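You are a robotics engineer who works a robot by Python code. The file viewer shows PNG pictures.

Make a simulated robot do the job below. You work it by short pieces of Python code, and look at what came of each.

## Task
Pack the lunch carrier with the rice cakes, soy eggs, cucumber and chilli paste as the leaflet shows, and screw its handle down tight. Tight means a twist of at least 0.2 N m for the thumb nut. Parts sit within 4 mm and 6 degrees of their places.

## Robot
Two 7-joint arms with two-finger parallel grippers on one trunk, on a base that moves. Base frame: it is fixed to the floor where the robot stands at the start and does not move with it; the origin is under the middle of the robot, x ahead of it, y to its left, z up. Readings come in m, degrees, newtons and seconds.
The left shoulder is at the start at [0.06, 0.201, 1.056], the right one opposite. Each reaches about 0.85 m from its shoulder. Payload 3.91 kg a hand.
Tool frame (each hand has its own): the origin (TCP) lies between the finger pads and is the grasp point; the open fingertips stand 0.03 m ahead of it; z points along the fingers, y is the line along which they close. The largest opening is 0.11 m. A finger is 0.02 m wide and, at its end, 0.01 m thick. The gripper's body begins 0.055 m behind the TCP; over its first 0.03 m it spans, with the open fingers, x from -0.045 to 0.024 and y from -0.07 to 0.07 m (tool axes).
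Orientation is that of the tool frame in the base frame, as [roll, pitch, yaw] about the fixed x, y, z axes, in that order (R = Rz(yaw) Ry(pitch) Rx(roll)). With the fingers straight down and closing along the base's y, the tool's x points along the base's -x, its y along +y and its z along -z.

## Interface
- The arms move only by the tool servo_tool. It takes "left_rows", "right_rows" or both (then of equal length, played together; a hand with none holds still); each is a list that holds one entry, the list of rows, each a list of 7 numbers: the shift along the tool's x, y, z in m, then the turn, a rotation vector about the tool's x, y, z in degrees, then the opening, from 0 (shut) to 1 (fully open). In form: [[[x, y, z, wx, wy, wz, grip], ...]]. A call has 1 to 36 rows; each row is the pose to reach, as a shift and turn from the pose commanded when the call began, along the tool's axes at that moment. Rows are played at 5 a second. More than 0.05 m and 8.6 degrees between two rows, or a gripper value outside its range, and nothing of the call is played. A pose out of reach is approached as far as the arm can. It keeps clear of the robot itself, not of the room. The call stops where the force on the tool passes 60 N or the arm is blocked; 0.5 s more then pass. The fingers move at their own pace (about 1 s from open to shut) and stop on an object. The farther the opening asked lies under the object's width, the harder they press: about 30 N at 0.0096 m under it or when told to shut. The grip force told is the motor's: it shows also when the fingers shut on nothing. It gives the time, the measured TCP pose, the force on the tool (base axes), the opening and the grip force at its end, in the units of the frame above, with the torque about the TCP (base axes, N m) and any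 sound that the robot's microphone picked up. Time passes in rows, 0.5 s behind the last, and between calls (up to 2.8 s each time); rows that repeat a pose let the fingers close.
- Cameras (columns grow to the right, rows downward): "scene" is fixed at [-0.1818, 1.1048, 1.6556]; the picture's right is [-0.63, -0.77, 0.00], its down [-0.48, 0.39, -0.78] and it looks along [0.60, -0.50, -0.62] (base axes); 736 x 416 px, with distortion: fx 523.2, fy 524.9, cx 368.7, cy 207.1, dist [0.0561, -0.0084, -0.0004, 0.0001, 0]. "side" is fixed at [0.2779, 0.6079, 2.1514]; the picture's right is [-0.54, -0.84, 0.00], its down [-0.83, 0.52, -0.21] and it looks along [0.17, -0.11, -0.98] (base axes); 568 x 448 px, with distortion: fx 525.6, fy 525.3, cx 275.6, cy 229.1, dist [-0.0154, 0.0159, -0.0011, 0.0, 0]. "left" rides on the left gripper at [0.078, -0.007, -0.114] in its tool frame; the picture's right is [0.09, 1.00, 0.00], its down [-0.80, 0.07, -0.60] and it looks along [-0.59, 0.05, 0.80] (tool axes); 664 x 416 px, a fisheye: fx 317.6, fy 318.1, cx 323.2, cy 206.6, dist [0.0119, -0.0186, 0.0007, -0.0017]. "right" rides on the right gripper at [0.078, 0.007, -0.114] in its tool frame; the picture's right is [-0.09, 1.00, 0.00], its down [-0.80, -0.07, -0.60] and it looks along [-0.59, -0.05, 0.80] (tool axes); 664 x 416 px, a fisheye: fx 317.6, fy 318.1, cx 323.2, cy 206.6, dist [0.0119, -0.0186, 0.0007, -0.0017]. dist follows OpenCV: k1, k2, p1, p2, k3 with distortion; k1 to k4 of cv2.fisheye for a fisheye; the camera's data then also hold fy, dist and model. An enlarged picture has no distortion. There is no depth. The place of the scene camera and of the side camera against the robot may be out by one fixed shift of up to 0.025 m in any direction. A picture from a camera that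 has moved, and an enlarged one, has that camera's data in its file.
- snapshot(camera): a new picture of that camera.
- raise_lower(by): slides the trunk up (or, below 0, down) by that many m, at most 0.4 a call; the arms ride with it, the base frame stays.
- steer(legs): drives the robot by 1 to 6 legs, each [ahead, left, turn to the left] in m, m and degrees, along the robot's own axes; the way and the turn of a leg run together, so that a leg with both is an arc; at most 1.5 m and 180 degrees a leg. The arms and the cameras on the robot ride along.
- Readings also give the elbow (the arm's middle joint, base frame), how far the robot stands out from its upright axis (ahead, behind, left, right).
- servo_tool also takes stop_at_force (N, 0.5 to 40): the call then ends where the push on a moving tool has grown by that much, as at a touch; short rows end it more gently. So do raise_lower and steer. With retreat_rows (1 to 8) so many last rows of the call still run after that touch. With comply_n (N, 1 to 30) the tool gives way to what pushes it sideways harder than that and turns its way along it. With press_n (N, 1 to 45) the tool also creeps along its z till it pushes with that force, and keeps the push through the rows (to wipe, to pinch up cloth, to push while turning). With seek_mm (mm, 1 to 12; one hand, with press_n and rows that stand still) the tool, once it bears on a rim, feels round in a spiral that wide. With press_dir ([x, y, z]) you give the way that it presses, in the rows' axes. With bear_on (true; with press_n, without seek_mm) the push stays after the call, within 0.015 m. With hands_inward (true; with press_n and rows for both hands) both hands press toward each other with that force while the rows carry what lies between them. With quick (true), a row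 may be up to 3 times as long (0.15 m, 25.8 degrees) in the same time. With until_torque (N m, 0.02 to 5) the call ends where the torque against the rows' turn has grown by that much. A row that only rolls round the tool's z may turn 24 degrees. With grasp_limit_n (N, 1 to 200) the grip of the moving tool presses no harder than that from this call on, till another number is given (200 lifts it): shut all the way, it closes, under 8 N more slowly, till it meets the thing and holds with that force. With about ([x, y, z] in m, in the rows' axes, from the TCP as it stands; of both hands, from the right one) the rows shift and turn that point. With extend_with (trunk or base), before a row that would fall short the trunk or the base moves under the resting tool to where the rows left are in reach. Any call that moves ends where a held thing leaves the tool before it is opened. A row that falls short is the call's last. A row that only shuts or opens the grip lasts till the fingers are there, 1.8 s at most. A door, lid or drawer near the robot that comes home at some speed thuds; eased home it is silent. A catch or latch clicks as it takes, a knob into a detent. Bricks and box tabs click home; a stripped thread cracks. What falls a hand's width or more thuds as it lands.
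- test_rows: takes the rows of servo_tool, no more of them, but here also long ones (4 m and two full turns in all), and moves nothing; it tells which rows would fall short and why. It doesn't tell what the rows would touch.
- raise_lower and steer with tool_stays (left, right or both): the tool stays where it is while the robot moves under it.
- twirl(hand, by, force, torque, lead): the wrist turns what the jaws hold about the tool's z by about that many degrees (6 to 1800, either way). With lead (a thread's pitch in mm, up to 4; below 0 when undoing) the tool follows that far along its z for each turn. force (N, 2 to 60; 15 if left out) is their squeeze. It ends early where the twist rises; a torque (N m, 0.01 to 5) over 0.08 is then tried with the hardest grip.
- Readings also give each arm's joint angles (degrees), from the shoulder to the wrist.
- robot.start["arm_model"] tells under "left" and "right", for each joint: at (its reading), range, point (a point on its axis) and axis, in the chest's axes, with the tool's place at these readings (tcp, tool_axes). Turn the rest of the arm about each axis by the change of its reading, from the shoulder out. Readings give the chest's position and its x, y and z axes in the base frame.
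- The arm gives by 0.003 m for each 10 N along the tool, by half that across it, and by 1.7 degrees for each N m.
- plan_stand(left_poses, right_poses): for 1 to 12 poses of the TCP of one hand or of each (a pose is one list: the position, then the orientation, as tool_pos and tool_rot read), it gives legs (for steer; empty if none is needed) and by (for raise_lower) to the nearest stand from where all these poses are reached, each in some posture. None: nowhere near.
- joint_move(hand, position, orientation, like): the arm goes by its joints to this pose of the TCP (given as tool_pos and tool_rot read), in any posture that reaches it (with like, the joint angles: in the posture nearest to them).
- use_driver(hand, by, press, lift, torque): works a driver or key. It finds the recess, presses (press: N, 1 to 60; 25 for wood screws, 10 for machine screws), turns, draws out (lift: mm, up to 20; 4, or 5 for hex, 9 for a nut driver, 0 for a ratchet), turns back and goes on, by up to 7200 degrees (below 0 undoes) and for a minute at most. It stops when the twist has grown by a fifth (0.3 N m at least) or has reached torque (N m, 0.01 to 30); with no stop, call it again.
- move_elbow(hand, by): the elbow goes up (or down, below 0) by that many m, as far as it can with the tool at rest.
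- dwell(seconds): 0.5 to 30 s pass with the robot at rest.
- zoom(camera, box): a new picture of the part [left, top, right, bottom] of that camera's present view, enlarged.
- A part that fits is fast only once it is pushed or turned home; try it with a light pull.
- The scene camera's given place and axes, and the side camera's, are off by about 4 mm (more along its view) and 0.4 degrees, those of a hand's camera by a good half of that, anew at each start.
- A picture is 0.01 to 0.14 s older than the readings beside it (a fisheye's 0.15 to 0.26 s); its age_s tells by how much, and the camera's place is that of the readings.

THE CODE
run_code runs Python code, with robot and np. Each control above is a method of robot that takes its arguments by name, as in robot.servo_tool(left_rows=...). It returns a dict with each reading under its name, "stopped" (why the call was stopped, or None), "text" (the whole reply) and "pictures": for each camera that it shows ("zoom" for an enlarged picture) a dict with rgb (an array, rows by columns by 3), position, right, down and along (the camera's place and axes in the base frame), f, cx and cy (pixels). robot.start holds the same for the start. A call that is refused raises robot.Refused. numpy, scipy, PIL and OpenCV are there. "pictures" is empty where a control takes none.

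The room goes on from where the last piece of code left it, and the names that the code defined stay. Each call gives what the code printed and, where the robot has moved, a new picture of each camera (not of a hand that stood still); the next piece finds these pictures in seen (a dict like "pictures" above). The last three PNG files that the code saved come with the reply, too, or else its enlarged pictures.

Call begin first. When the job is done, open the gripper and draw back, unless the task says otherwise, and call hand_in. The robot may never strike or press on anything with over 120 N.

Request:
begin()

```text
The code runs in /workdir/runs/start0.
time_s: 0.0
left_tool_pos: [0.3582, 0.37, 1.1787]
left_tool_rot: [180.0, -0.1, 180.0]
left_force: [0.0, 0.0, 0.1]
left_torque: [0.02, -0.03, -0.02]
left_finger_gap: 0.1099
left_grasp_force: 0.0
left_joint angles: [8.5, -1.7, -0.3, 86.5, -19.8, 91.9, -10.1]
left_elbow: [0.0517, 0.3148, 1.3736]
right_tool_pos: [0.3338, -0.2708, 1.115]
right_tool_rot: [-180.0, -0.1, 180.0]
right_force: [0.2, 0.8, -0.1]
right_torque: [0.0, 0.03, 0.0]
right_finger_gap: 0.1099
right_grasp_force: 0.1
right_joint angles: [-8.4, -5.2, -2.9, 107.1, -20.5, 80.7, 9.3]
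right_elbow: [0.0295, -0.3211, 1.3711]
trunk travel left (down, up): [-0.5, 0.09]
robot x, y, heading: [0.0005, 0.002, 0.0]
stands out: [0.403, 0.287, 0.441, 0.386]
chest position: [0.0009, 0.0002, 1.0559]
chest axes: [[1.0, 0.0, -0.0009], [0.0, 1.0, -0.0002], [0.0009, 0.0002, 1.0]]
at 0 s; pictures: scene, right, left, side
```

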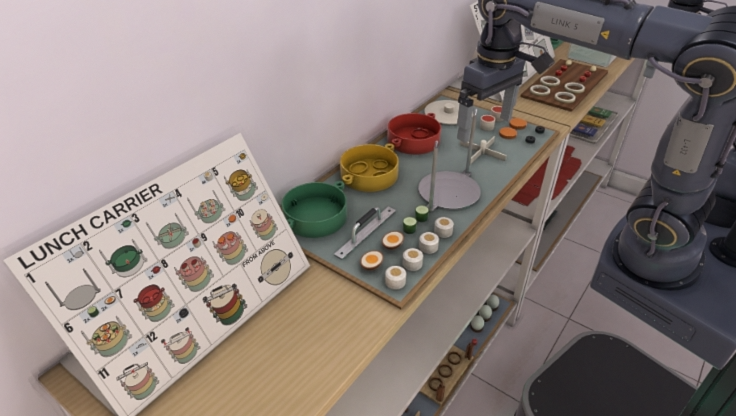

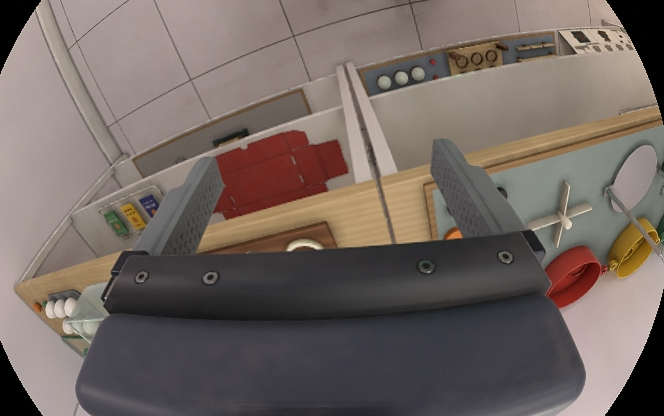

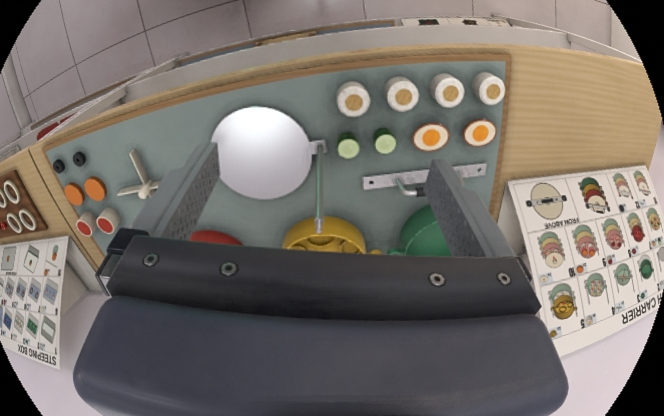

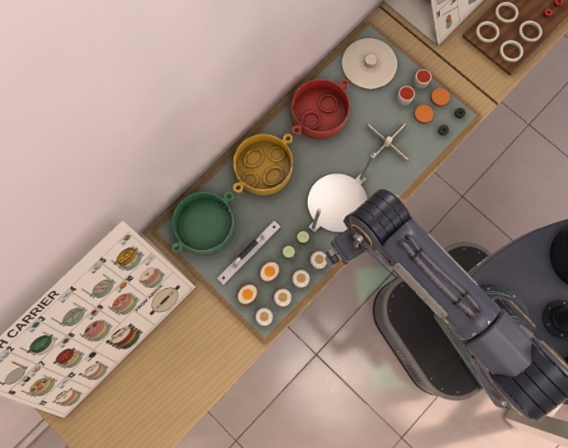

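```python
from PIL import Image
def save(p,name,scale=1):
    im=Image.fromarray(np.asarray(p['rgb']).astype('uint8'))
    if scale!=1: im=im.resize((int(im.width*scale),int(im.height*scale)),Image.LANCZOS)
    im.save(name)
r=robot.zoom(camera='scene',box=[0,130,320,416]); p=r['pictures']['zoom']; print(p['rgb'].shape, p.keys()); save(p,'a.png')
r=robot.zoom(camera='scene',box=[10,230,150,330]); save(r['pictures']['zoom'],'b.png')
r=robot.zoom(camera='scene',box=[140,150,280,260]); save(r['pictures']['zoom'],'c.png')
print(robot.start.keys()); print(robot.start['arm_model'])
```

```text
(416, 736, 3) dict_keys(['position', 'right', 'down', 'along', 'f', 'cx', 'cy', 'age_s', 'rgb'])
dict_keys(['stopped', 'text', 'time_s', 'left_tool_pos', 'left_tool_rot', 'left_force', 'left_torque', 'left_finger_gap', 'left_grasp_force', 'left_joint angles', 'left_elbow', 'right_tool_pos', 'right_tool_rot', 'right_force', 'right_torque', 'right_finger_gap', 'right_grasp_force', 'right_joint angles', 'right_elbow', 'trunk travel left (down, up)', 'robot x, y, heading', 'stands out', 'chest position', 'chest axes', 'pictures', 'arm_model'])
{'left': {'at': [8.5, -1.68, -0.32, 86.48, -19.83, 91.88, -10.06], 'range': [[-129.0, 129.0], [-84.0, 118.0], [-147.0, 147.0], [2.0, 152.0], [-164.0, 164.0], [-115.0, 115.0], [-172.0, 172.0]], 'point': [[0.0592, 0.1461, -0.1509], [0.059, 0.2012, 0.0003], [0.056, 0.2356, 0.0957], [0.0489, 0.3157, 0.3182], [0.1472, 0.3331, 0.3216], [0.3559, 0.3701, 0.3288], [0.356, 0.3702, 0.2588]], 'axis': [[-0.0009, 0.3428, 0.9394], [-0.1475, 0.9291, -0.3391], [0.0299, -0.3385, -0.9405], [-0.1531, 0.9283, -0.339], [-0.9841, -0.1746, -0.0338], [-0.1747, 0.9846, 0.0], [-0.0009, -0.0002, 1.0]], 'slides': [False, False, False, False, False, False, False], 'tcp': [0.3561,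 0.3702, 0.1238], 'tool_axes': [[-1.0, 0.0, -0.0009], [0.0, 1.0, 0.0002], [0.0009, 0.0002, -1.0]]}, 'right': {'at': [-8.43, -5.23, -2.93, 107.11, -20.5, 80.74, 9.32], 'range': [[-129.0, 129.0], [-84.0, 118.0], [-147.0, 147.0], [2.0, 152.0], [-164.0, 164.0], [-115.0, 115.0], [-172.0, 172.0]], 'point': [[0.0592, -0.1464, -0.1509], [0.059, -0.2016, 0.0002], [0.0498, -0.2375, 0.0946], [0.0283, -0.3213, 0.3148], [0.1255, -0.3053, 0.2989], [0.3322, -0.2714, 0.2649], [0.3322, -0.2714, 0.1949]], 'axis': [[0.0009, 0.3431, -0.9393], [-0.147, 0.9292, 0.3392], [-0.091, -0.3542, 0.9308], [-0.0964, 0.9334, 0.3457], [0.9741, 0.1599, -0.16], [-0.162, 0.9868, 0.0], [0.0008, 0.0002, -1.0]], 'slides': [False, False, False, False, False, False, False], 'tcp': [0.3324, -0.2714, 0.0599], 'tool_axes': [[-1.0, 0.0001, -0.0008], [0.0001, 1.0, 0.0002], [0.0008, 0.0002, -1.0]]}}
at 0 s; pictures: a.png, b.png, c.png
```

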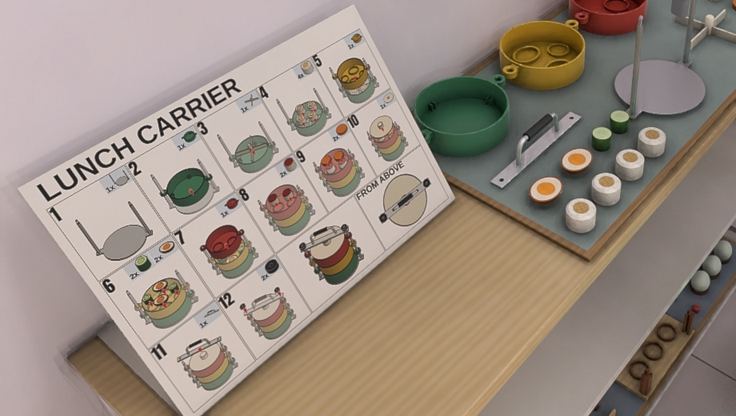

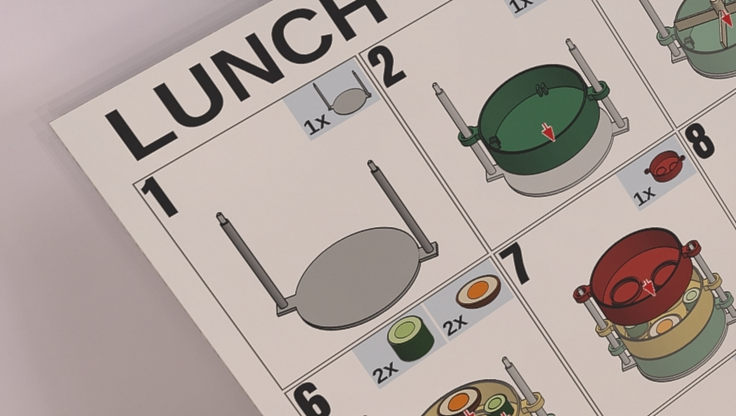

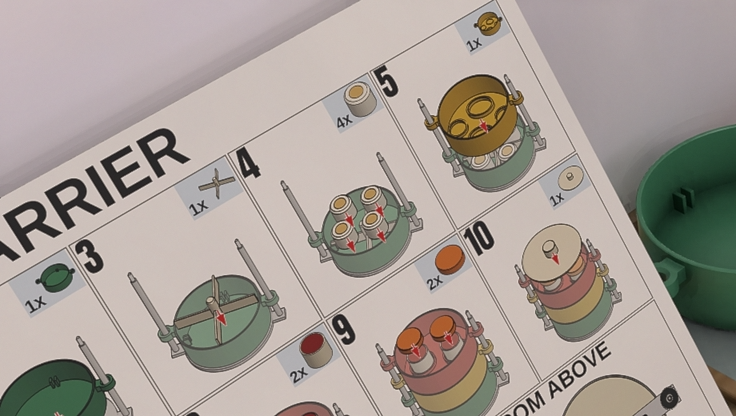

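```python
def Z(cam,box,name):
    r=robot.zoom(camera=cam,box=box); p=r['pictures']['zoom']; save(p,name); return p
Z('scene',[60,280,180,365],'a.png')
Z('scene',[150,225,270,310],'b.png')
Z('scene',[95,325,215,410],'c.png')
```

```text
at 0 s; pictures: a.png, b.png, c.png
```

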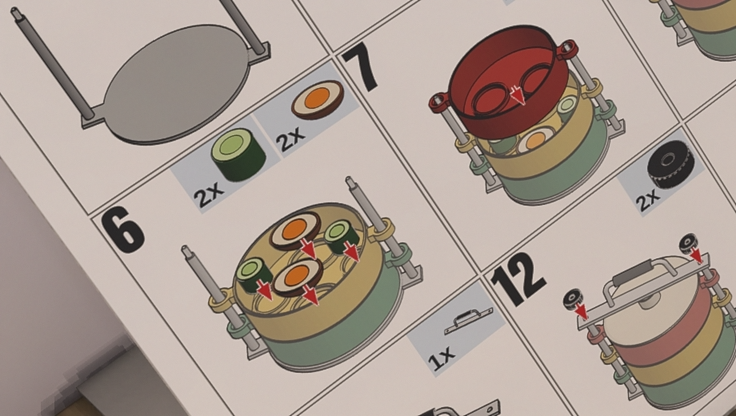

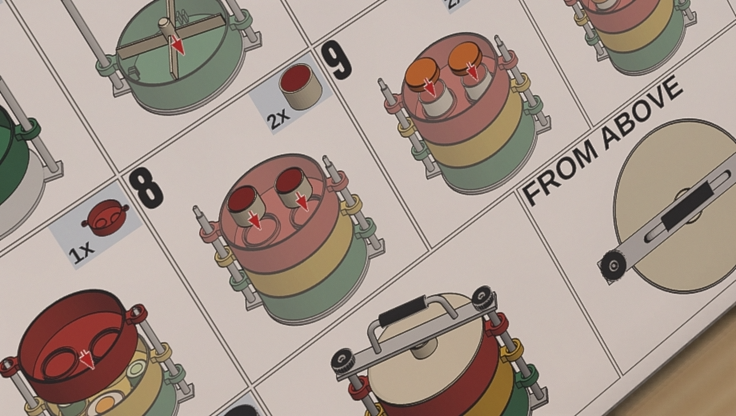

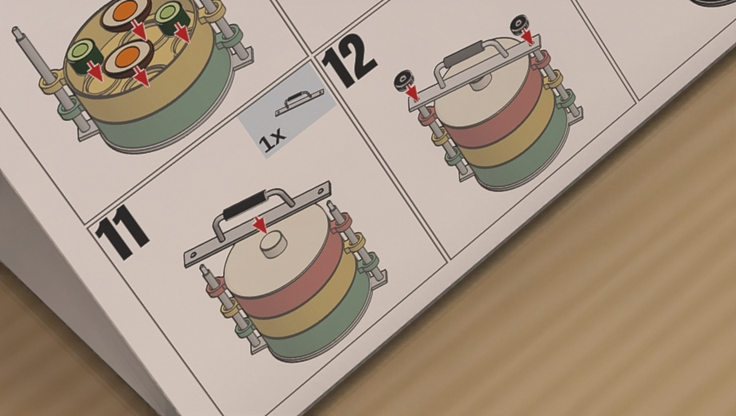

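```python
Z('scene',[190,240,310,330],'a.png')
Z('scene',[145,175,265,255],'b.png')
Z('scene',[85,215,205,290],'c.png')
```

```text
at 0 s; pictures: a.png, b.png, c.png
```

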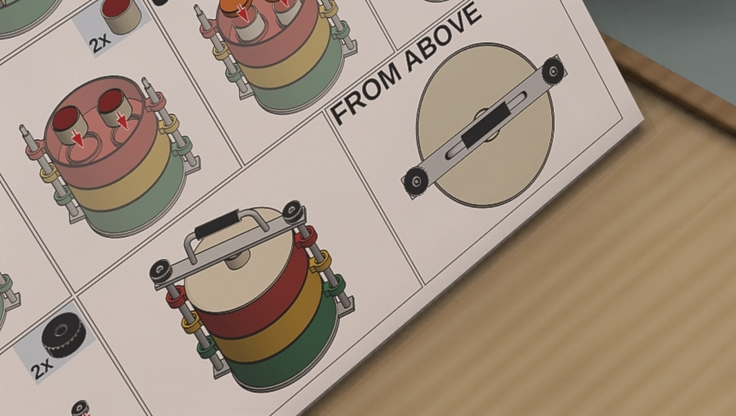

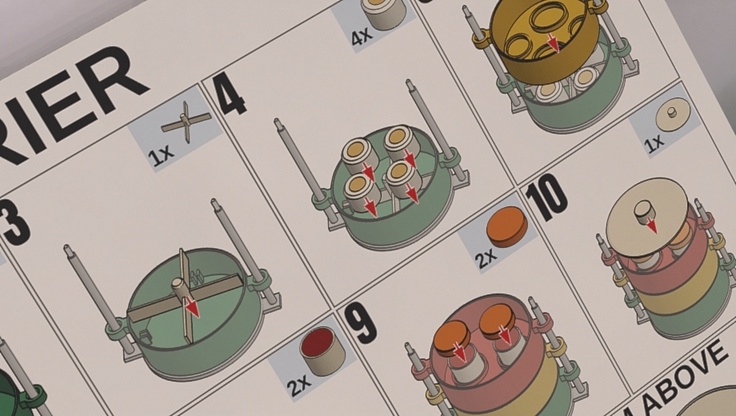

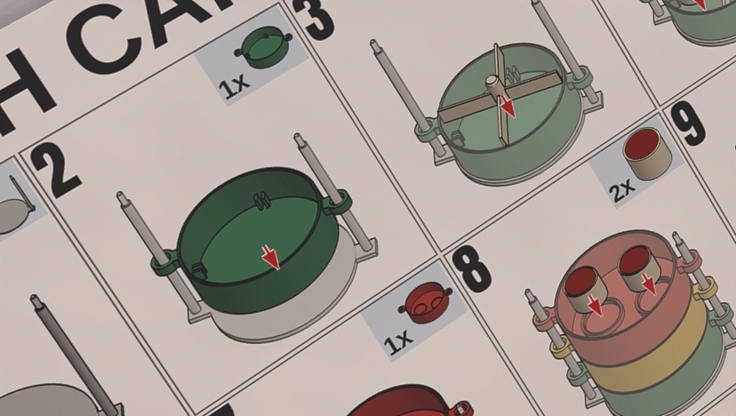

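```python
Z('side',[160,120,310,260],'a.png')
Z('side',[280,25,480,180],'b.png')
Z('side',[205,160,385,330],'c.png')
```

```text
at 0 s; pictures: a.png, b.png, c.png
```

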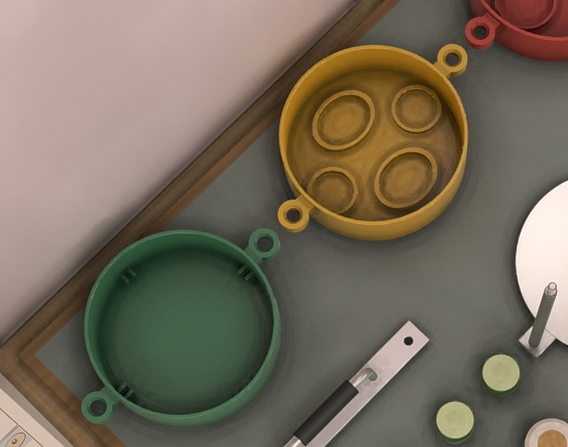

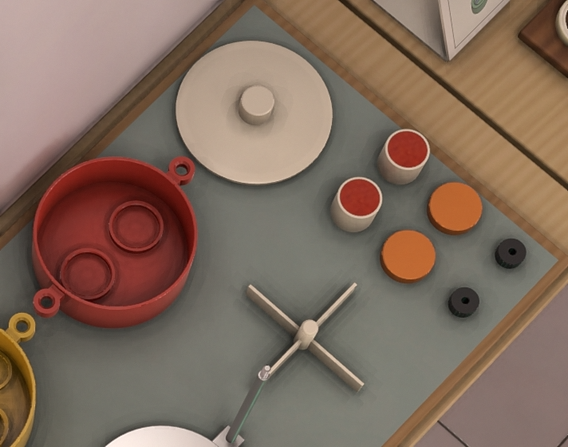

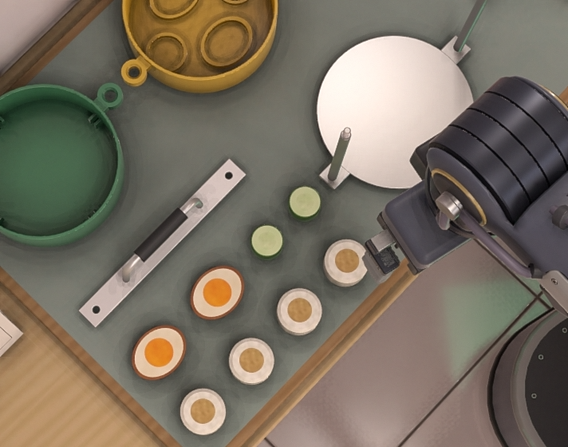

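```python
import cv2
from scipy.spatial.transform import Rotation as Rot
from scipy.optimize import least_squares
np.set_printoptions(precision=4,suppress=True,linewidth=150)
S=robot.start['pictures']
for k,p in S.items(): print(k,{a:b for a,b in p.items() if a!='rgb'})
r=robot.zoom(camera='left',box=[200,60,400,260]); p=r['pictures']['zoom']; print({a:b for a,b in p.items() if a!='rgb'},p['rgb'].shape); save(p,'a.png')
print(r['text'])
```

```text
scene {'position': array([-0.1818,  1.1048,  1.6556]), 'right': array([-0.6337, -0.7736,  0.    ]), 'down': array([-0.4821,  0.3949, -0.7821]), 'along': array([ 0.605 , -0.4956, -0.6232]), 'f': 523.2, 'cx': 368.7, 'cy': 207.1, 'fy': 524.9, 'dist': array([ 0.0561, -0.0084, -0.0004,  0.0001,  0.    ]), 'model': 'radial', 'age_s': 0.099}
right {'position': array([ 0.2569, -0.2642,  1.229 ]), 'right': array([ 0.088 ,  0.9961, -0.0002]), 'down': array([ 0.8013, -0.0706,  0.5941]), 'along': array([ 0.5918, -0.0525, -0.8044]), 'f': 317.6, 'cx': 323.2, 'cy': 206.6, 'fy': 318.1, 'dist': array([ 0.0119, -0.0186,  0.0007, -0.0017]), 'model': 'fisheye', 'age_s': 0.197}
left {'position': array([0.2814, 0.3647, 1.2918]), 'right': array([-0.0872,  0.9962, -0.0003]), 'down': array([0.8013, 0.0704, 0.5941]), 'along': array([ 0.5918,  0.0515, -0.8044]), 'f': 317.6, 'cx': 323.2, 'cy': 206.6, 'fy': 318.1, 'dist': array([ 0.0119, -0.0186,  0.0007, -0.0017]), 'model': 'fisheye', 'age_s': 0.182}
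side {'position': array([0.2779, 0.6079, 2.1514]), 'right': array([-0.5351, -0.8448,  0.    ]), 'down': array([-0.8266,  0.5236, -0.2065]), 'along': array([ 0.1745, -0.1105, -0.9784]), 'f': 525.6, 'cx': 275.6, 'cy': 229.1, 'fy': 525.3, 'dist': array([-0.0154,  0.0159, -0.0011,  0.    ,  0.    ]), 'model': 'radial', 'age_s': 0.096}
{'position': array([0.2814, 0.3647, 1.2918]), 'right': array([-0.0872,  0.9962, -0.0003]), 'down': array([0.8013, 0.0704, 0.5941]), 'along': array([ 0.5918,  0.0515, -0.8044]), 'f': 938.2, 'cx': 414.4, 'cy': 494.5, 'age_s': 0.182} (664, 664, 3)
2.95 times; it has an f, cx and cy of its own
at 0 s; pictures: a.png
```

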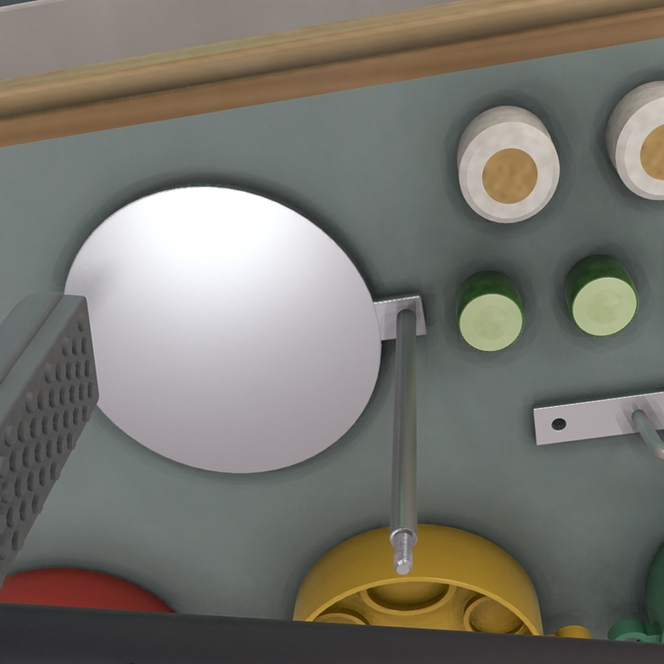

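```python
def ray(p,uv):
    u,v=uv; fx=p['f']; fy=p.get('fy',fx)
    K=np.array([[fx,0,p['cx']],[0,fy,p['cy']],[0,0,1.]])
    m=p.get('model')
    pt=np.array([[[u,v]]],float)
    if m=='fisheye': x,y=cv2.fisheye.undistortPoints(pt,K,np.array(p['dist'],float))[0,0]
    elif m=='radial': x,y=cv2.undistortPoints(pt,K,np.array(p['dist'],float))[0,0]
    else: x,y=(u-p['cx'])/fx,(v-p['cy'])/fy
    d=x*np.array(p['right'])+y*np.array(p['down'])+np.array(p['along'])
    return np.array(p['position'],float),d/np.linalg.norm(d)
def proj(p,P):
    P=np.atleast_2d(np.array(P,float))-p['position']
    C=np.stack([P@p['right'],P@p['down'],P@p['along']],1)
    fx=p['f']; fy=p.get('fy',fx)
    K=np.array([[fx,0,p['cx']],[0,fy,p['cy']],[0,0,1.]])
    m=p.get('model')
    if m=='fisheye': return cv2.fisheye.projectPoints(C[None],np.zeros(3),np.zeros(3),K,np.array(p['dist'],float))[0][0]
    d=np.array(p['dist'],float) if m=='radial' else np.zeros(5)
    return cv2.projectPoints(C,np.zeros(3),np.zeros(3),K,d)[0][:,0]
def onz(p,uv,z):
    o,d=ray(p,uv); return o+d*(z-o[2])/d[2]
def tri(obs):
    A=np.zeros((3,3));b=np.zeros(3);R=[]
    for p,uv in obs:
        o,d=ray(p,uv);M=np.eye(3)-np.outer(d,d);A+=M;b+=M@o;R.append((o,M))
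    X=np.linalg.solve(A,b)
    return X,np.array([np.linalg.norm(M@(X-o)) for o,M in R])
pl=p
ps=Z('side',[205,160,385,330],'c.png')
pc=Z('scene',[330,130,510,300],'b.png')
print(tri([(pl,(403,567)),(ps,(346,131))]))
print(tri([(pl,(491,322)),(ps,(305,201))]))
print(tri([(pl,(604,306)),(ps,(267,240))]))
print(tri([(pl,(558,424)),(ps,(229,176))]))
```

```text
(array([0.4571, 0.3828, 1.084 ]), array([0.0066, 0.0066]))
(array([0.4509, 0.4181, 0.9264]), array([0.0075, 0.0075]))
(array([0.4416, 0.4661, 0.9185]), array([0.0082, 0.0082]))
(array([0.5117, 0.4611, 0.9048]), array([0.0081, 0.0081]))
at 0 s; pictures: c.png, b.png
```

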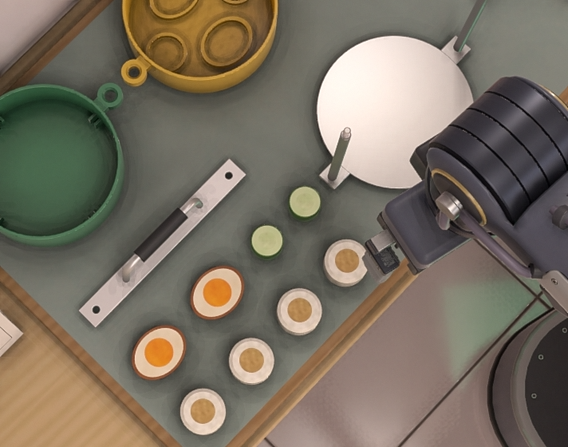

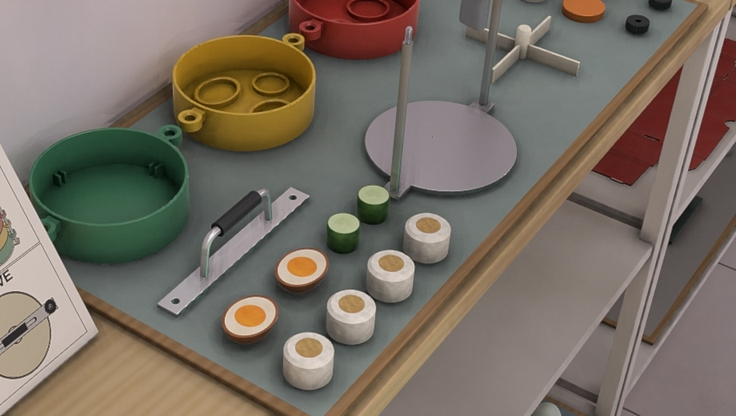

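```python
sd=S['side']
for n,uv,z in [('green',(203,221),.945),('yellow',(263,163),.945),('red',(320,107),.945),('lid',(370,62),.91),('cross',(388,142),.92),('base',(337,203),.905),('pot1',(406,94),.93),('pot2',(423,77),.93),('cap1',(424,114),.91),('cap2',(441,97),.91),('nut1',(443,130),.91),('nut2',(460,113),.91),('handle',(249,252),.91),('rice1',(319,260),.925),('rice4',(264,317),.925),('egg',(247,294),.92),('c1',(266,342),.9),('c2',(480,115),.9),('c3',(372,24),.9),('c4',(145,233),.9)]:
    print(n,onz(sd,uv,z))
Z('scene',[420,0,600,170],'a.png')
Z('side',[310,170,450,290],'b.png')
Z('scene',[380,60,560,200],'c.png')
```

```text
green [0.601  0.6056 0.945 ]
yellow [0.6469 0.4101 0.945 ]
red [0.6947 0.2142 0.945 ]
lid [0.7423 0.0243 0.91  ]
cross [0.5349 0.1147 0.92  ]
base [0.4749 0.3051 0.905 ]
pot1 [0.6136 0.0072 0.93  ]
pot2 [ 0.6286 -0.0563  0.93  ]
cap1 [ 0.5499 -0.0095  0.91  ]
cap2 [ 0.5645 -0.0735  0.91  ]
nut1 [ 0.4892 -0.0248  0.91  ]
nut2 [ 0.5032 -0.0885  0.91  ]
handle [0.486  0.5514 0.91  ]
rice1 [0.379  0.4229 0.925 ]
rice4 [0.3358 0.6029 0.925 ]
egg [0.4023 0.6082 0.92  ]
c1 [0.2857 0.6295 0.9   ]
c2 [ 0.4732 -0.1341  0.9   ]
c3 [ 0.8345 -0.0477  0.9   ]
c4 [0.6628 0.7401 0.9   ]
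at 0 s; pictures: a.png, b.png, c.png
```

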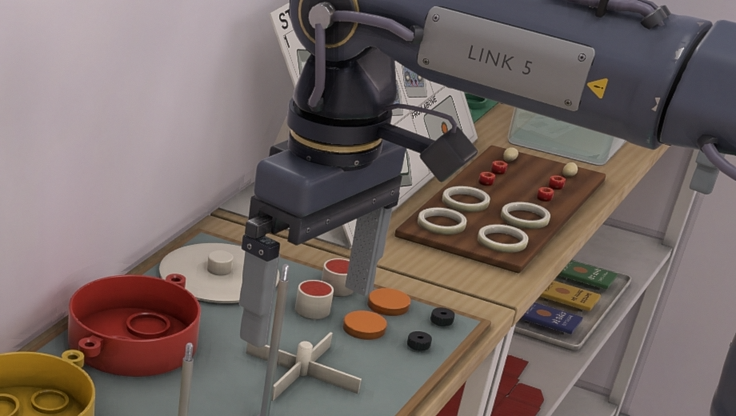

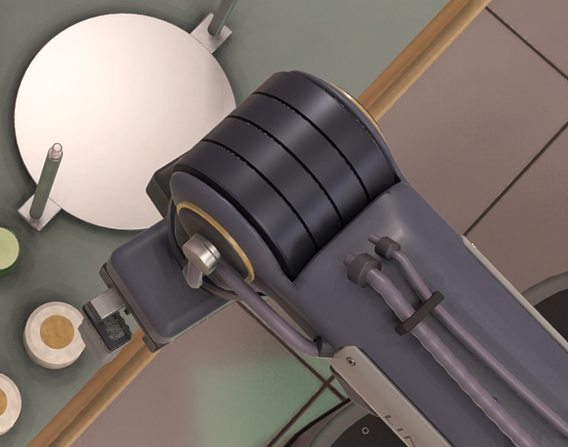

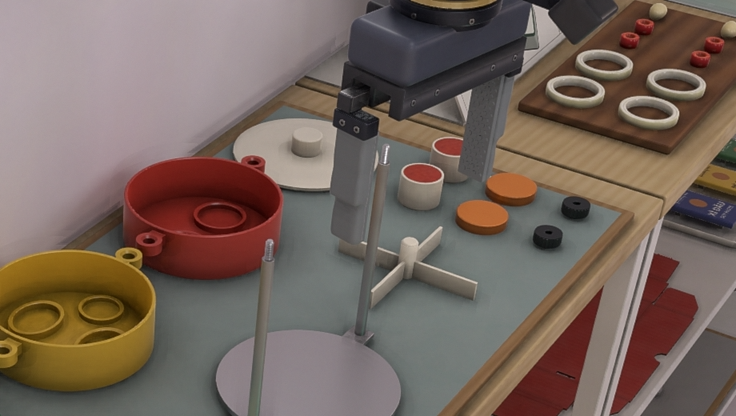

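```python
R0=np.diag([-1.,1,-1])
def Rz(a): return Rot.from_euler('z',a,degrees=True).as_matrix()
def Rx(a): return Rot.from_euler('x',a,degrees=True).as_matrix()
def Ry(a): return Rot.from_euler('y',a,degrees=True).as_matrix()
def down(yaw,pitch=0,roll=0): return Rz(yaw)@R0@Ry(pitch)@Rx(roll)
last=dict(robot.start)
grip={'left':1.0,'right':1.0}
def upd(r):
    global last
    for k,v in r.items():
        if k!='pictures': last[k]=v
    return r
def pose(h,r=None):
    r=r or last
    return np.array(r[h+'_tool_pos'],float),Rot.from_euler('xyz',r[h+'_tool_rot'],degrees=True).as_matrix()
cmd={h:pose(h) for h in ('left','right')}
def mkrows(h,P,R,g,step,astep,hold=0,base=None):
    p0,Rr=base or cmd[h]
    d=Rr.T@(np.array(P,float)-p0); w=Rot.from_matrix(Rr.T@R).as_rotvec(degrees=True)
    n=max(1,int(np.ceil(max(np.linalg.norm(d)/step,np.linalg.norm(w)/astep)-1e-9)))
    rows=[[*(d*(i+1)/n),*(w*(i+1)/n),g] for i in range(n)]
    return [[float(x) for x in r] for r in rows+[rows[-1]]*hold]
def st(h,r=None):
    r=r or last
    p,R=pose(h,r); yaw=np.degrees(np.arctan2(-R[1,0],-R[0,0]))
    print(h,'t',r['time_s'],'p',p,'yaw %.1f'%yaw,'z',R[:,2],'F',r[h+'_force'],'T',r[h+'_torque'],'gap',r[h+'_finger_gap'],'gf',r[h+'_grasp_force'],'stop',r.get('stopped'))
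def move(h,P=None,R=None,g=None,step=0.035,astep=8,hold=1,quiet=False,**kw):
    if P is None: P=cmd[h][0]
    if R is None: R=cmd[h][1]
    if np.isscalar(R): R=down(R)
    if g is None: g=grip[h]
    P=np.array(P,float)
    rows=mkrows(h,P,R,g,step,astep,hold)
    if len(rows)>36:
        p0,Rr=cmd[h]; w=Rot.from_matrix(Rr.T@R).as_rotvec()
        r=move(h,(p0+P)/2,Rr@Rot.from_rotvec(w/2).as_matrix(),g,step,astep,0,True,**kw)
        if r['stopped']: st(h); return r
        return move(h,P,R,g,step,astep,hold,quiet,**kw)
    r=upd(robot.servo_tool(**{h+'_rows':[rows]},**kw)); grip[h]=g
    if r['stopped']: cmd[h]=pose(h)
    else: cmd[h]=(P,R)
    if not quiet or r['stopped']: st(h)
    return r
r=move('left',[0.40,0.50,1.15],13.7)
print(r['text']); print(r['pictures'].keys())
r=move('left'); r=move('left'); r=move('left')
```

```text
left t 2.2 p [0.4    0.5    1.1494] yaw 13.6 z [-0.0004  0.0017 -1.    ] F [0.3, -0.1, -0.4] T [0.02, 0.02, 0.0] gap 0.1099 gf 0.1 stop None
time_s: 2.2
left_tool_pos: [0.4, 0.5, 1.1494]
left_tool_rot: [179.9, 0.0, -166.4]
left_force: [0.3, -0.1, -0.4]
left_torque: [0.02, 0.02, 0.0]
left_finger_gap: 0.1099
left_grasp_force: 0.1
left_joint angles: [19.9, 12.8, -10.1, 67.5, -15.2, 89.6, -17.2]
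left_elbow: [0.13, 0.3361, 1.3591]
right_tool_pos: [0.3353, -0.2718, 1.1144]
right_tool_rot: [-180.0, -0.1, 180.0]
right_force: [-0.4, 0.6, 0.6]
right_torque: [0.01, 0.03, 0.0]
right_finger_gap: 0.1099
right_grasp_force: 0.1
right_joint angles: [-8.4, -5.1, -2.9, 107.0, -20.5, 80.8, 9.3]
right_elbow: [0.0295, -0.3211, 1.3711]
left joints allow a turn about the tool's z of: [160.0, -190.0]
trunk travel left (down, up): [-0.5, 0.09]
robot x, y, heading: [0.0005, 0.002, 0.0]
stands out: [0.451, 0.287, 0.57, 0.386]
chest position: [0.0011, 0.0004, 1.0559]
chest axes: [[1.0, 0.0, -0.0011], [0.0, 1.0, -0.0004], [0.0011, 0.0004, 1.0]]
dict_keys([])
left t 2.7 p [0.3999 0.5    1.1494] yaw 13.6 z [-0.0004  0.0017 -1.    ] F [-0.8, -0.6, -0.3] T [0.02, -0.01, -0.02] gap 0.1099 gf 0.1 stop None
left t 3.2 p [0.3999 0.5    1.1494] yaw 13.6 z [-0.0004  0.0017 -1.    ] F [0.2, -0.3, -0.8] T [-0.02, 0.0, 0.02] gap 0.1099 gf 0.0 stop None
left t 3.7 p [0.3999 0.5    1.1494] yaw 13.6 z [-0.0004  0.0017 -1.    ] F [-0.5, -0.4, -0.6] T [-0.01, -0.03, -0.02] gap 0.1099 gf 0.0 stop None
at 4 s; pictures: scene, left, side
```

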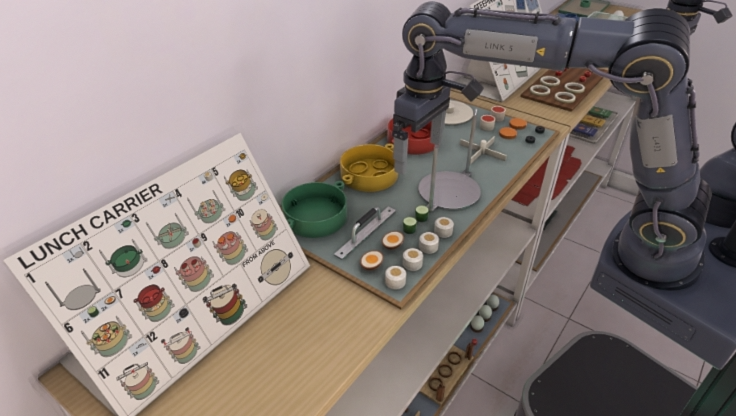

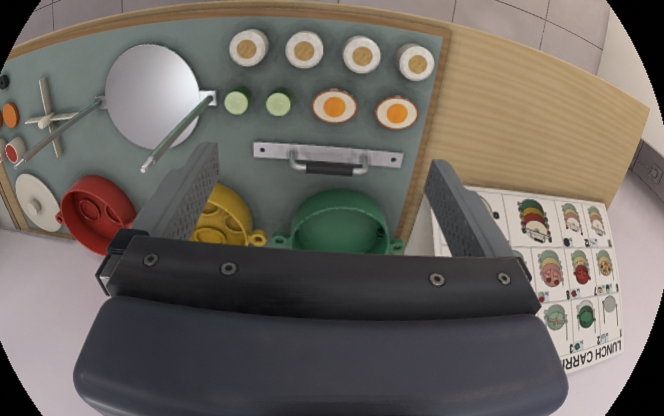

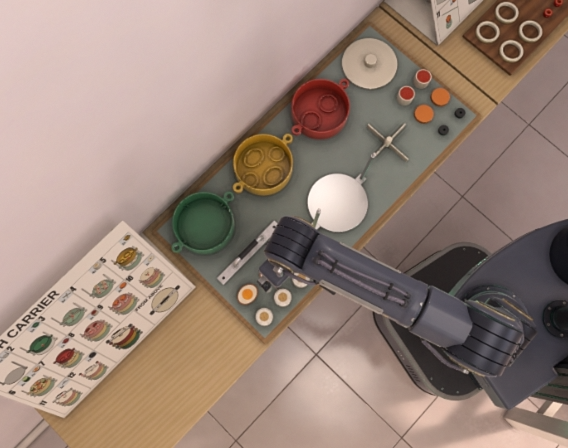

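```python
LOG=[]
def camnow(cam):
    return robot.snapshot(camera=cam)['pictures'][cam]
def zoomat(cam,pts,pad=8,full=None):
    p=full or camnow(cam)
    uv=proj(p,pts); H,W=p['rgb'].shape[:2]
    b=[max(0,uv[:,0].min()-pad),max(0,uv[:,1].min()-pad),min(W,uv[:,0].max()+pad),min(H,uv[:,1].max()+pad)]
    z=robot.zoom(camera=cam,box=[int(round(x)) for x in b])['pictures']['zoom']
    if cam in cmd: z['cmd']=(cmd[cam][0].copy(),cmd[cam][1].copy()); z['meas']=pose(cam); z['cam']=cam
    return z
def ring(c,r,z=None,n=16):
    a=np.linspace(0,2*np.pi,n,endpoint=False); z=c[2] if z is None else z
    return np.stack([c[0]+r*np.cos(a),c[1]+r*np.sin(a),np.full(n,z)],1)
CAL=[]
tc=np.array([0.41,0.51,0.92])
for yaw,P in [(13.7,[0.40,0.50,1.15]),(-50,[0.41,0.52,1.15]),(-110,[0.41,0.52,1.15]),(13.7,[0.41,0.52,1.25]),(80,[0.41,0.52,1.15]),(140,[0.41,0.52,1.15]),(13.7,[0.34,0.52,1.15])]:
    r=move('left',P,yaw,hold=2)
    z=zoomat('left',ring(tc,0.125)); CAL.append(z)
    Rm=z['meas'][1]; Rc=z['cmd'][1]
    print('   cam in cmd tool',Rc.T@(z['position']-z['cmd'][0]),'meas',Rm.T@(z['position']-z['meas'][0]),Rc.T@z['along'],Rm.T@z['along'],z['f'],r['left_joint angles'])
def sheet(ps,name,w=440,cols=3):
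    ims=[Image.fromarray(np.asarray(p['rgb'] if isinstance(p,dict) else p)) for p in ps]
    ims=[i.resize((w,int(i.height*w/i.width))) for i in ims]
    h=max(i.height for i in ims); rows=(len(ims)+cols-1)//cols
    s=Image.new('RGB',(w*min(cols,len(ims)),h*rows))
    for k,i in enumerate(ims): s.paste(i,((k%cols)*w,(k//cols)*h))
    s.save(name)
sheet(CAL,'a.png')
```

```text
left t 4.4 p [0.3999 0.5    1.1494] yaw 13.6 z [-0.0004  0.0017 -1.    ] F [-0.8, 0.2, 0.1] T [-0.03, 0.02, 0.01] gap 0.1099 gf 0.0 stop None
   cam in cmd tool [ 0.0774 -0.0071 -0.1125] meas [ 0.0773 -0.007  -0.1131] [-0.5935  0.0525  0.8031] [-0.5934  0.0522  0.8032] 720.8 [19.9, 12.8, -10.1, 67.5, -15.2, 89.6, -17.2]
left t 6.8 p [0.4101 0.5206 1.1509] yaw -50.1 z [-0.0025  0.0002 -1.    ] F [-0.1, 0.6, 0.1] T [0.01, 0.01, -0.01] gap 0.1099 gf 0.0 stop None
   cam in cmd tool [ 0.0774 -0.0057 -0.1156] meas [ 0.0772 -0.0065 -0.1146] [-0.5899  0.0494  0.806 ] [-0.5912  0.0518  0.8049] 717.3 [26.9, 16.5, -3.6, 60.9, -16.3, 92.3, -82.4]
left t 8.8 p [0.4096 0.5213 1.1495] yaw -110.2 z [ 0.0006  0.0016 -1.    ] F [-0.3, -0.2, 0.2] T [-0.02, 0.01, 0.0] gap 0.1099 gf 0.0 stop None
   cam in cmd tool [ 0.0782 -0.0064 -0.1155] meas [ 0.0773 -0.0059 -0.1159] [-0.5892  0.0494  0.8064] [-0.5905  0.0515  0.8054] 717.6 [31.8, 16.2, 3.6, 61.4, -18.6, 92.1, -141.2]
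left t 12.8 p [0.4102 0.5209 1.2502] yaw 13.8 z [ 0.0013  0.0021 -1.    ] F [-0.1, -1.0, 0.3] T [0.02, 0.0, -0.01] gap 0.1099 gf 0.0 stop None
   cam in cmd tool [ 0.0768 -0.0066 -0.1137] meas [ 0.0771 -0.0071 -0.1136] [-0.5908  0.0546  0.8049] [-0.5895  0.0522  0.806 ] 890.0 [19.3, 21.4, -11.9, 35.8, -14.1, 112.3, -22.8]
left t 15.0 p [0.4089 0.5218 1.1505] yaw 80.0 z [ 0.0026  0.0049 -1.    ] F [-0.1, 0.5, 0.3] T [-0.01, 0.02, -0.01] gap 0.1099 gf 0.1 stop None
   cam in cmd tool [ 0.0769 -0.0065 -0.1127] meas [ 0.0779 -0.0081 -0.1126] [-0.5958  0.0542  0.8013] [-0.5916  0.0556  0.8043] 704.4 [14.9, 17.0, -21.4, 61.6, -10.4, 90.7, 44.0]
left t 17.1 p [0.4102 0.5214 1.1513] yaw 140.4 z [-0.0022 -0.0027 -1.    ] F [-0.2, 0.6, -0.4] T [-0.02, 0.0, -0.03] gap 0.1099 gf 0.0 stop None
   cam in cmd tool [ 0.0757 -0.0081 -0.1144] meas [ 0.0765 -0.006  -0.1131] [-0.5912  0.059   0.8043] [-0.5916  0.0521  0.8045] 704.0 [9.5, 18.0, -30.1, 61.1, -6.8, 91.0, 102.0]
left t 20.8 p [0.3387 0.5191 1.1522] yaw 13.5 z [ 0.0004 -0.0017 -1.    ] F [0.3, 0.4, 1.5] T [0.0, 0.03, 0.0] gap 0.1099 gf 0.0 stop None
   cam in cmd tool [ 0.0776 -0.0061 -0.1148] meas [ 0.0762 -0.006  -0.1126] [-0.5906  0.0498  0.8055] [-0.5904  0.0533  0.8054] 773.7 [19.1, 5.9, -18.2, 74.0, -14.0, 88.1, -24.6]
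at 21 s; pictures: scene, left, side, a.png
```

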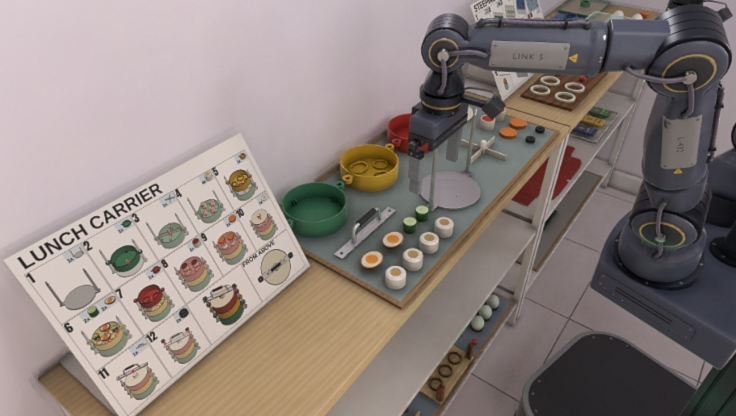

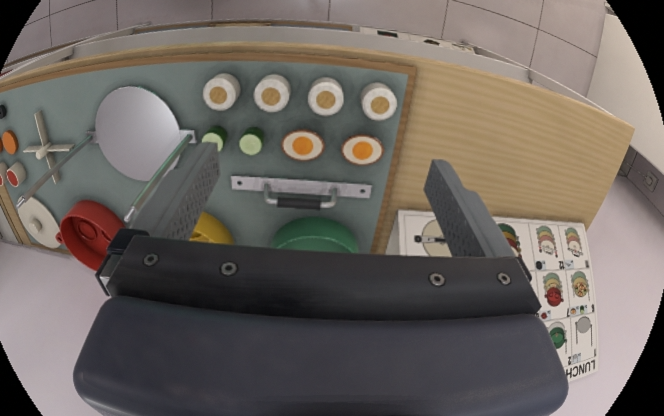

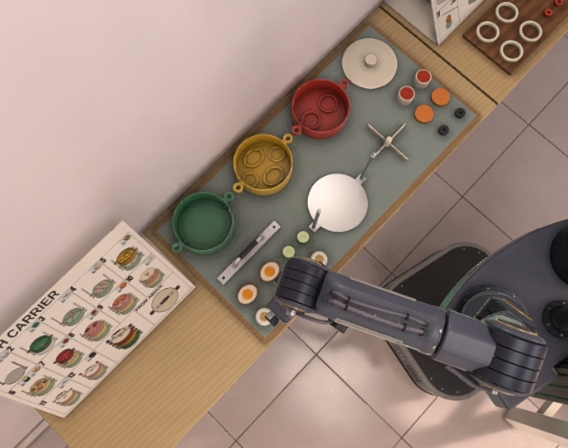

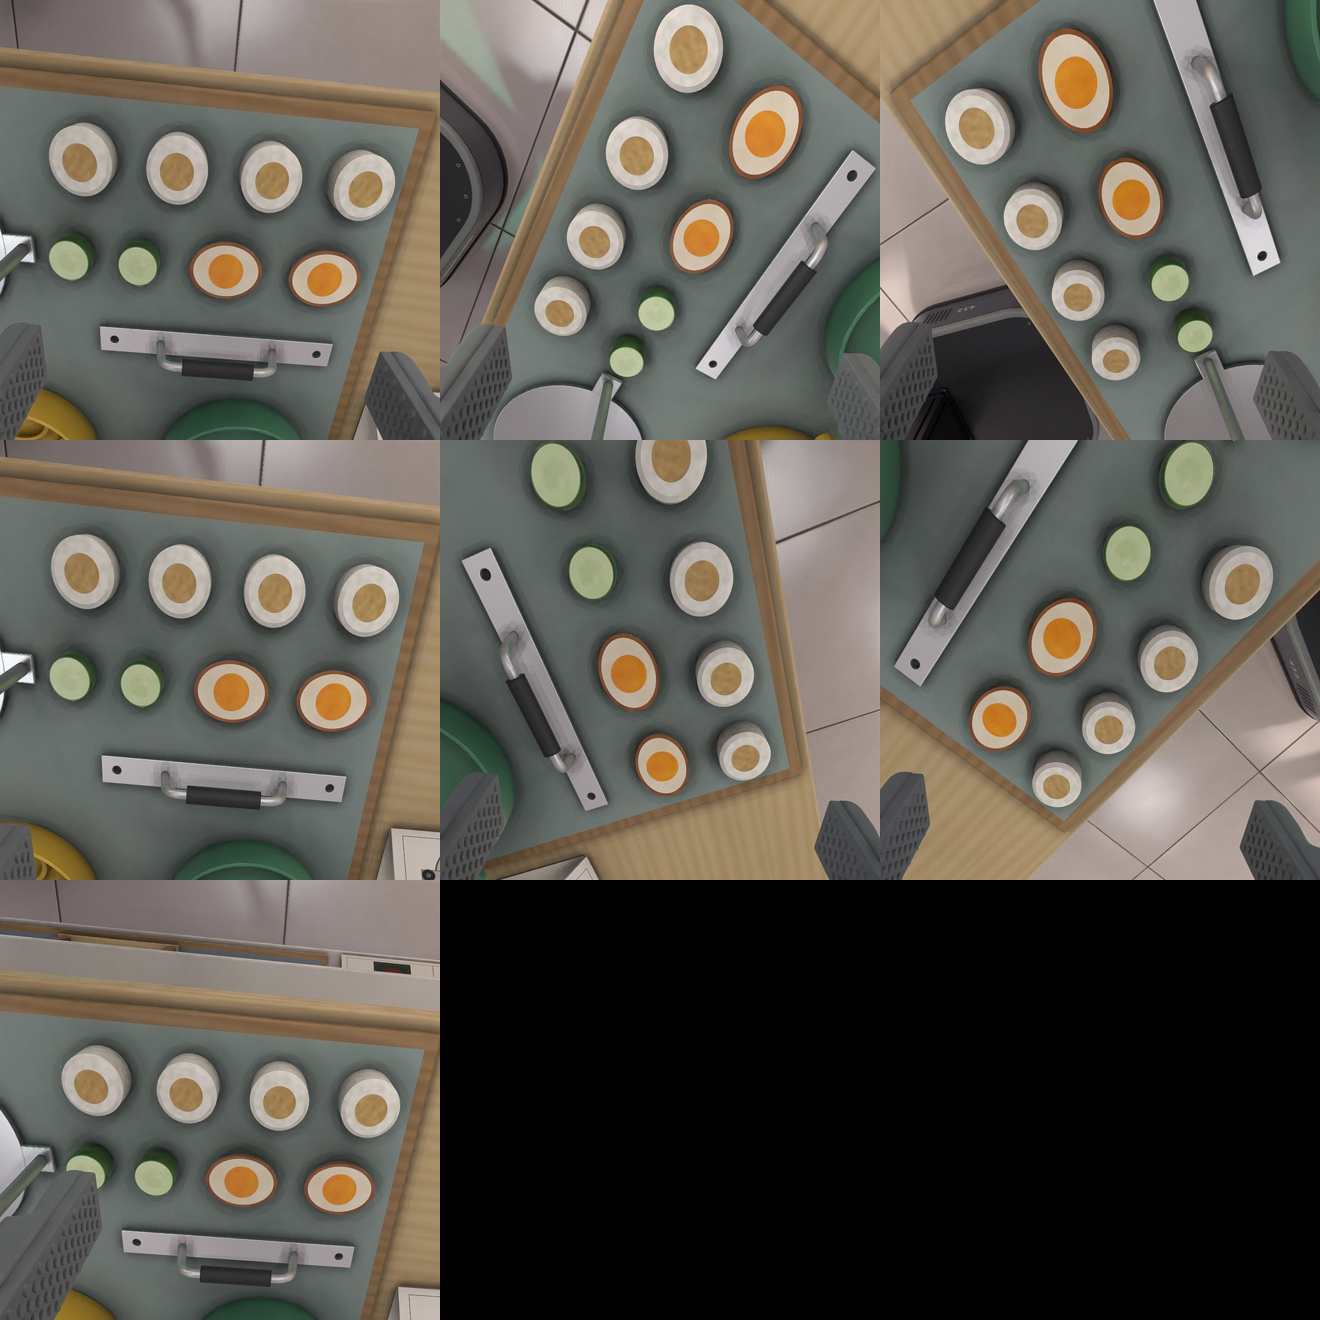

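```python
def ortho(p,c,z,half,res=0.0002,yaw=0):
    # image up = +x(yaw), image right = -y
    hx,hy=(half,half) if np.isscalar(half) else half
    ny,nx=int(2*hy/res),int(2*hx/res)
    jj,ii=np.meshgrid(np.arange(ny),np.arange(nx))
    a=hx-ii*res; b=hy-jj*res; R=Rz(yaw)
    P=np.stack([c[0]+R[0,0]*a+R[0,1]*b,c[1]+R[1,0]*a+R[1,1]*b,np.full(a.shape,z)],-1)
    if p.get('model'): uv=proj(p,P.reshape(-1,3)).reshape(nx,ny,2).astype('float32')
    else:
        Q=P-p['position']; w=Q@p['along']; uv=np.stack([p['cx']+p['f']*(Q@p['right'])/w,p['cy']+p['f']*(Q@p['down'])/w],-1).astype('float32')
    return cv2.remap(np.asarray(p['rgb']),uv[...,0],uv[...,1],cv2.INTER_LINEAR),P
def hsv(im): return cv2.cvtColor(im,cv2.COLOR_RGB2HSV).astype(int)
from scipy import ndimage as ndi
def blob(p,c,maskf,half=0.03,amin=1e-5,res=0.0002):
    im,P=ortho(p,c,c[2],half,res); m=maskf(hsv(cv2.GaussianBlur(im,(3,3),0)))&(im.sum(-1)>0)
    m=ndi.binary_fill_holes(ndi.binary_opening(m,iterations=2)); L,n=ndi.label(m); best=None
    valid=ndi.binary_erosion(im.sum(-1)>0,iterations=3)
    for k in range(1,n+1):
        mk=L==k; A=mk.sum()*res**2
        if A<amin or (mk&~valid).any(): continue
        X=P[mk].mean(0); d=np.linalg.norm(X-c)
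        if best is None or d<best[0]: best=(d,X,np.sqrt(A/np.pi),np.cov(P[mk][:,:2].T))
    return best
m_tan=lambda h:(h[...,0]>8)&(h[...,0]<25)&(h[...,1]>70)
m_yolk=lambda h:(h[...,0]>8)&(h[...,0]<22)&(h[...,1]>140)&(h[...,2]>160)
m_cuc=lambda h:(h[...,0]>28)&(h[...,0]<55)&(h[...,2]>125)&(h[...,1]>35)
m_dark=lambda h:(h[...,2]<85)
k=664/440
g=[((80,162),.925,m_tan),((177,172),.925,m_tan),((271,180),.925,m_tan),((365,189),.925,m_tan),((68,260),.92,m_cuc),((138,266),.92,m_cuc),((226,271),.92,m_yolk),((324,280),.92,m_yolk),((114,339),.903,m_dark),((316,354),.903,m_dark)]
X0=np.array([onz(CAL[0],np.array(uv)*k,z) for uv,z,m in g]); print(X0)
for it in range(2):
  OBS=[]
  for i,p in enumerate(CAL):
    for j,(uv,z,m) in enumerate(g):
        b=blob(p,X0[j],m,0.025 if j<8 else 0.009,amin=1e-4 if j<8 else 1e-5)
        if b is not None and b[0]<0.012 and not(i==6 and j==4): OBS.append((i,j,proj(p,b[1])[0],b[2]))
  for j in range(10):
    o=[(CAL[i],uv) for i,jj,uv,r in OBS if jj==j]
    if len(o)>1:
        X,e=tri(o); X0[j]=X
        if it: print(j,X,e*1000,np.round([r*1000 for i,jj,uv,r in OBS if jj==j],1))
```

```text
[[0.3949 0.4141 0.925 ]
 [0.3809 0.4731 0.925 ]
 [0.3661 0.5311 0.925 ]
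 [0.3515 0.5904 0.925 ]
 [0.46   0.4156 0.92  ]
 [0.4482 0.4637 0.92  ]
 [0.4315 0.5245 0.92  ]
 [0.4148 0.5944 0.92  ]
 [0.5192 0.4586 0.903 ]
 [0.4784 0.6229 0.903 ]]
0 [0.3954 0.4133 0.9248] [0.4996 1.2195 1.3331 0.2328 1.1517 1.6374] [10.7 10.7 10.7 10.7 10.7 10.7]
1 [0.3807 0.4726 0.9254] [0.2643 1.2878 1.5499 0.3762 0.6462 1.1133 1.6287] [10.6 10.6 10.6 10.7 10.6 10.6 10.7]
2 [0.3661 0.5316 0.9254] [0.2095 1.2875 1.5785 0.6391 0.5598 1.2617 1.561 ] [10.6 10.7 10.7 10.7 10.6 10.6 10.7]
3 [0.3515 0.5907 0.9253] [0.2608 1.2994 1.5655 0.8767 0.5332 1.4345 1.4567] [10.6 10.7 10.7 10.7 10.6 10.6 10.7]
4 [0.4603 0.416  0.9215] [0.5594 0.942  1.3545 0.2186 1.0201 0.7665] [13.6 13.7 13.6 13.7 13.5 13.5]
5 [0.4487 0.4631 0.9196] [0.1841 1.2221 1.6798 0.4763 0.8775 1.0068 1.6151] [13.6 13.9 13.7 13.7 13.5 13.6 13.6]
6 [0.4334 0.525  0.9148] [0.0924 1.118  1.7552 0.6304 0.7674 1.137  1.5517] [12.5 12.5 12.6 12.6 12.5 12.6 12.5]
7 [0.4158 0.5964 0.9148] [0.1343 1.1411 1.8403 0.8621 0.704  1.3581 1.4902] [12.5 12.5 12.6 12.6 12.5 12.6 12.5]
8 [0.5209 0.4585 0.8998] [0.2246 0.8132 1.6089 0.5286 1.3725 1.463 ] [3.3 3.2 3.3 3.3 3.4 3.3]
9 [0.479  0.624  0.9015] [0.3768 1.1974 1.175  0.3412 0.8379 1.3134] [3.3 3.3 3.3 3.3 3.4 3.3]
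at 21 s; pictures: none, as the robot has not moved
```

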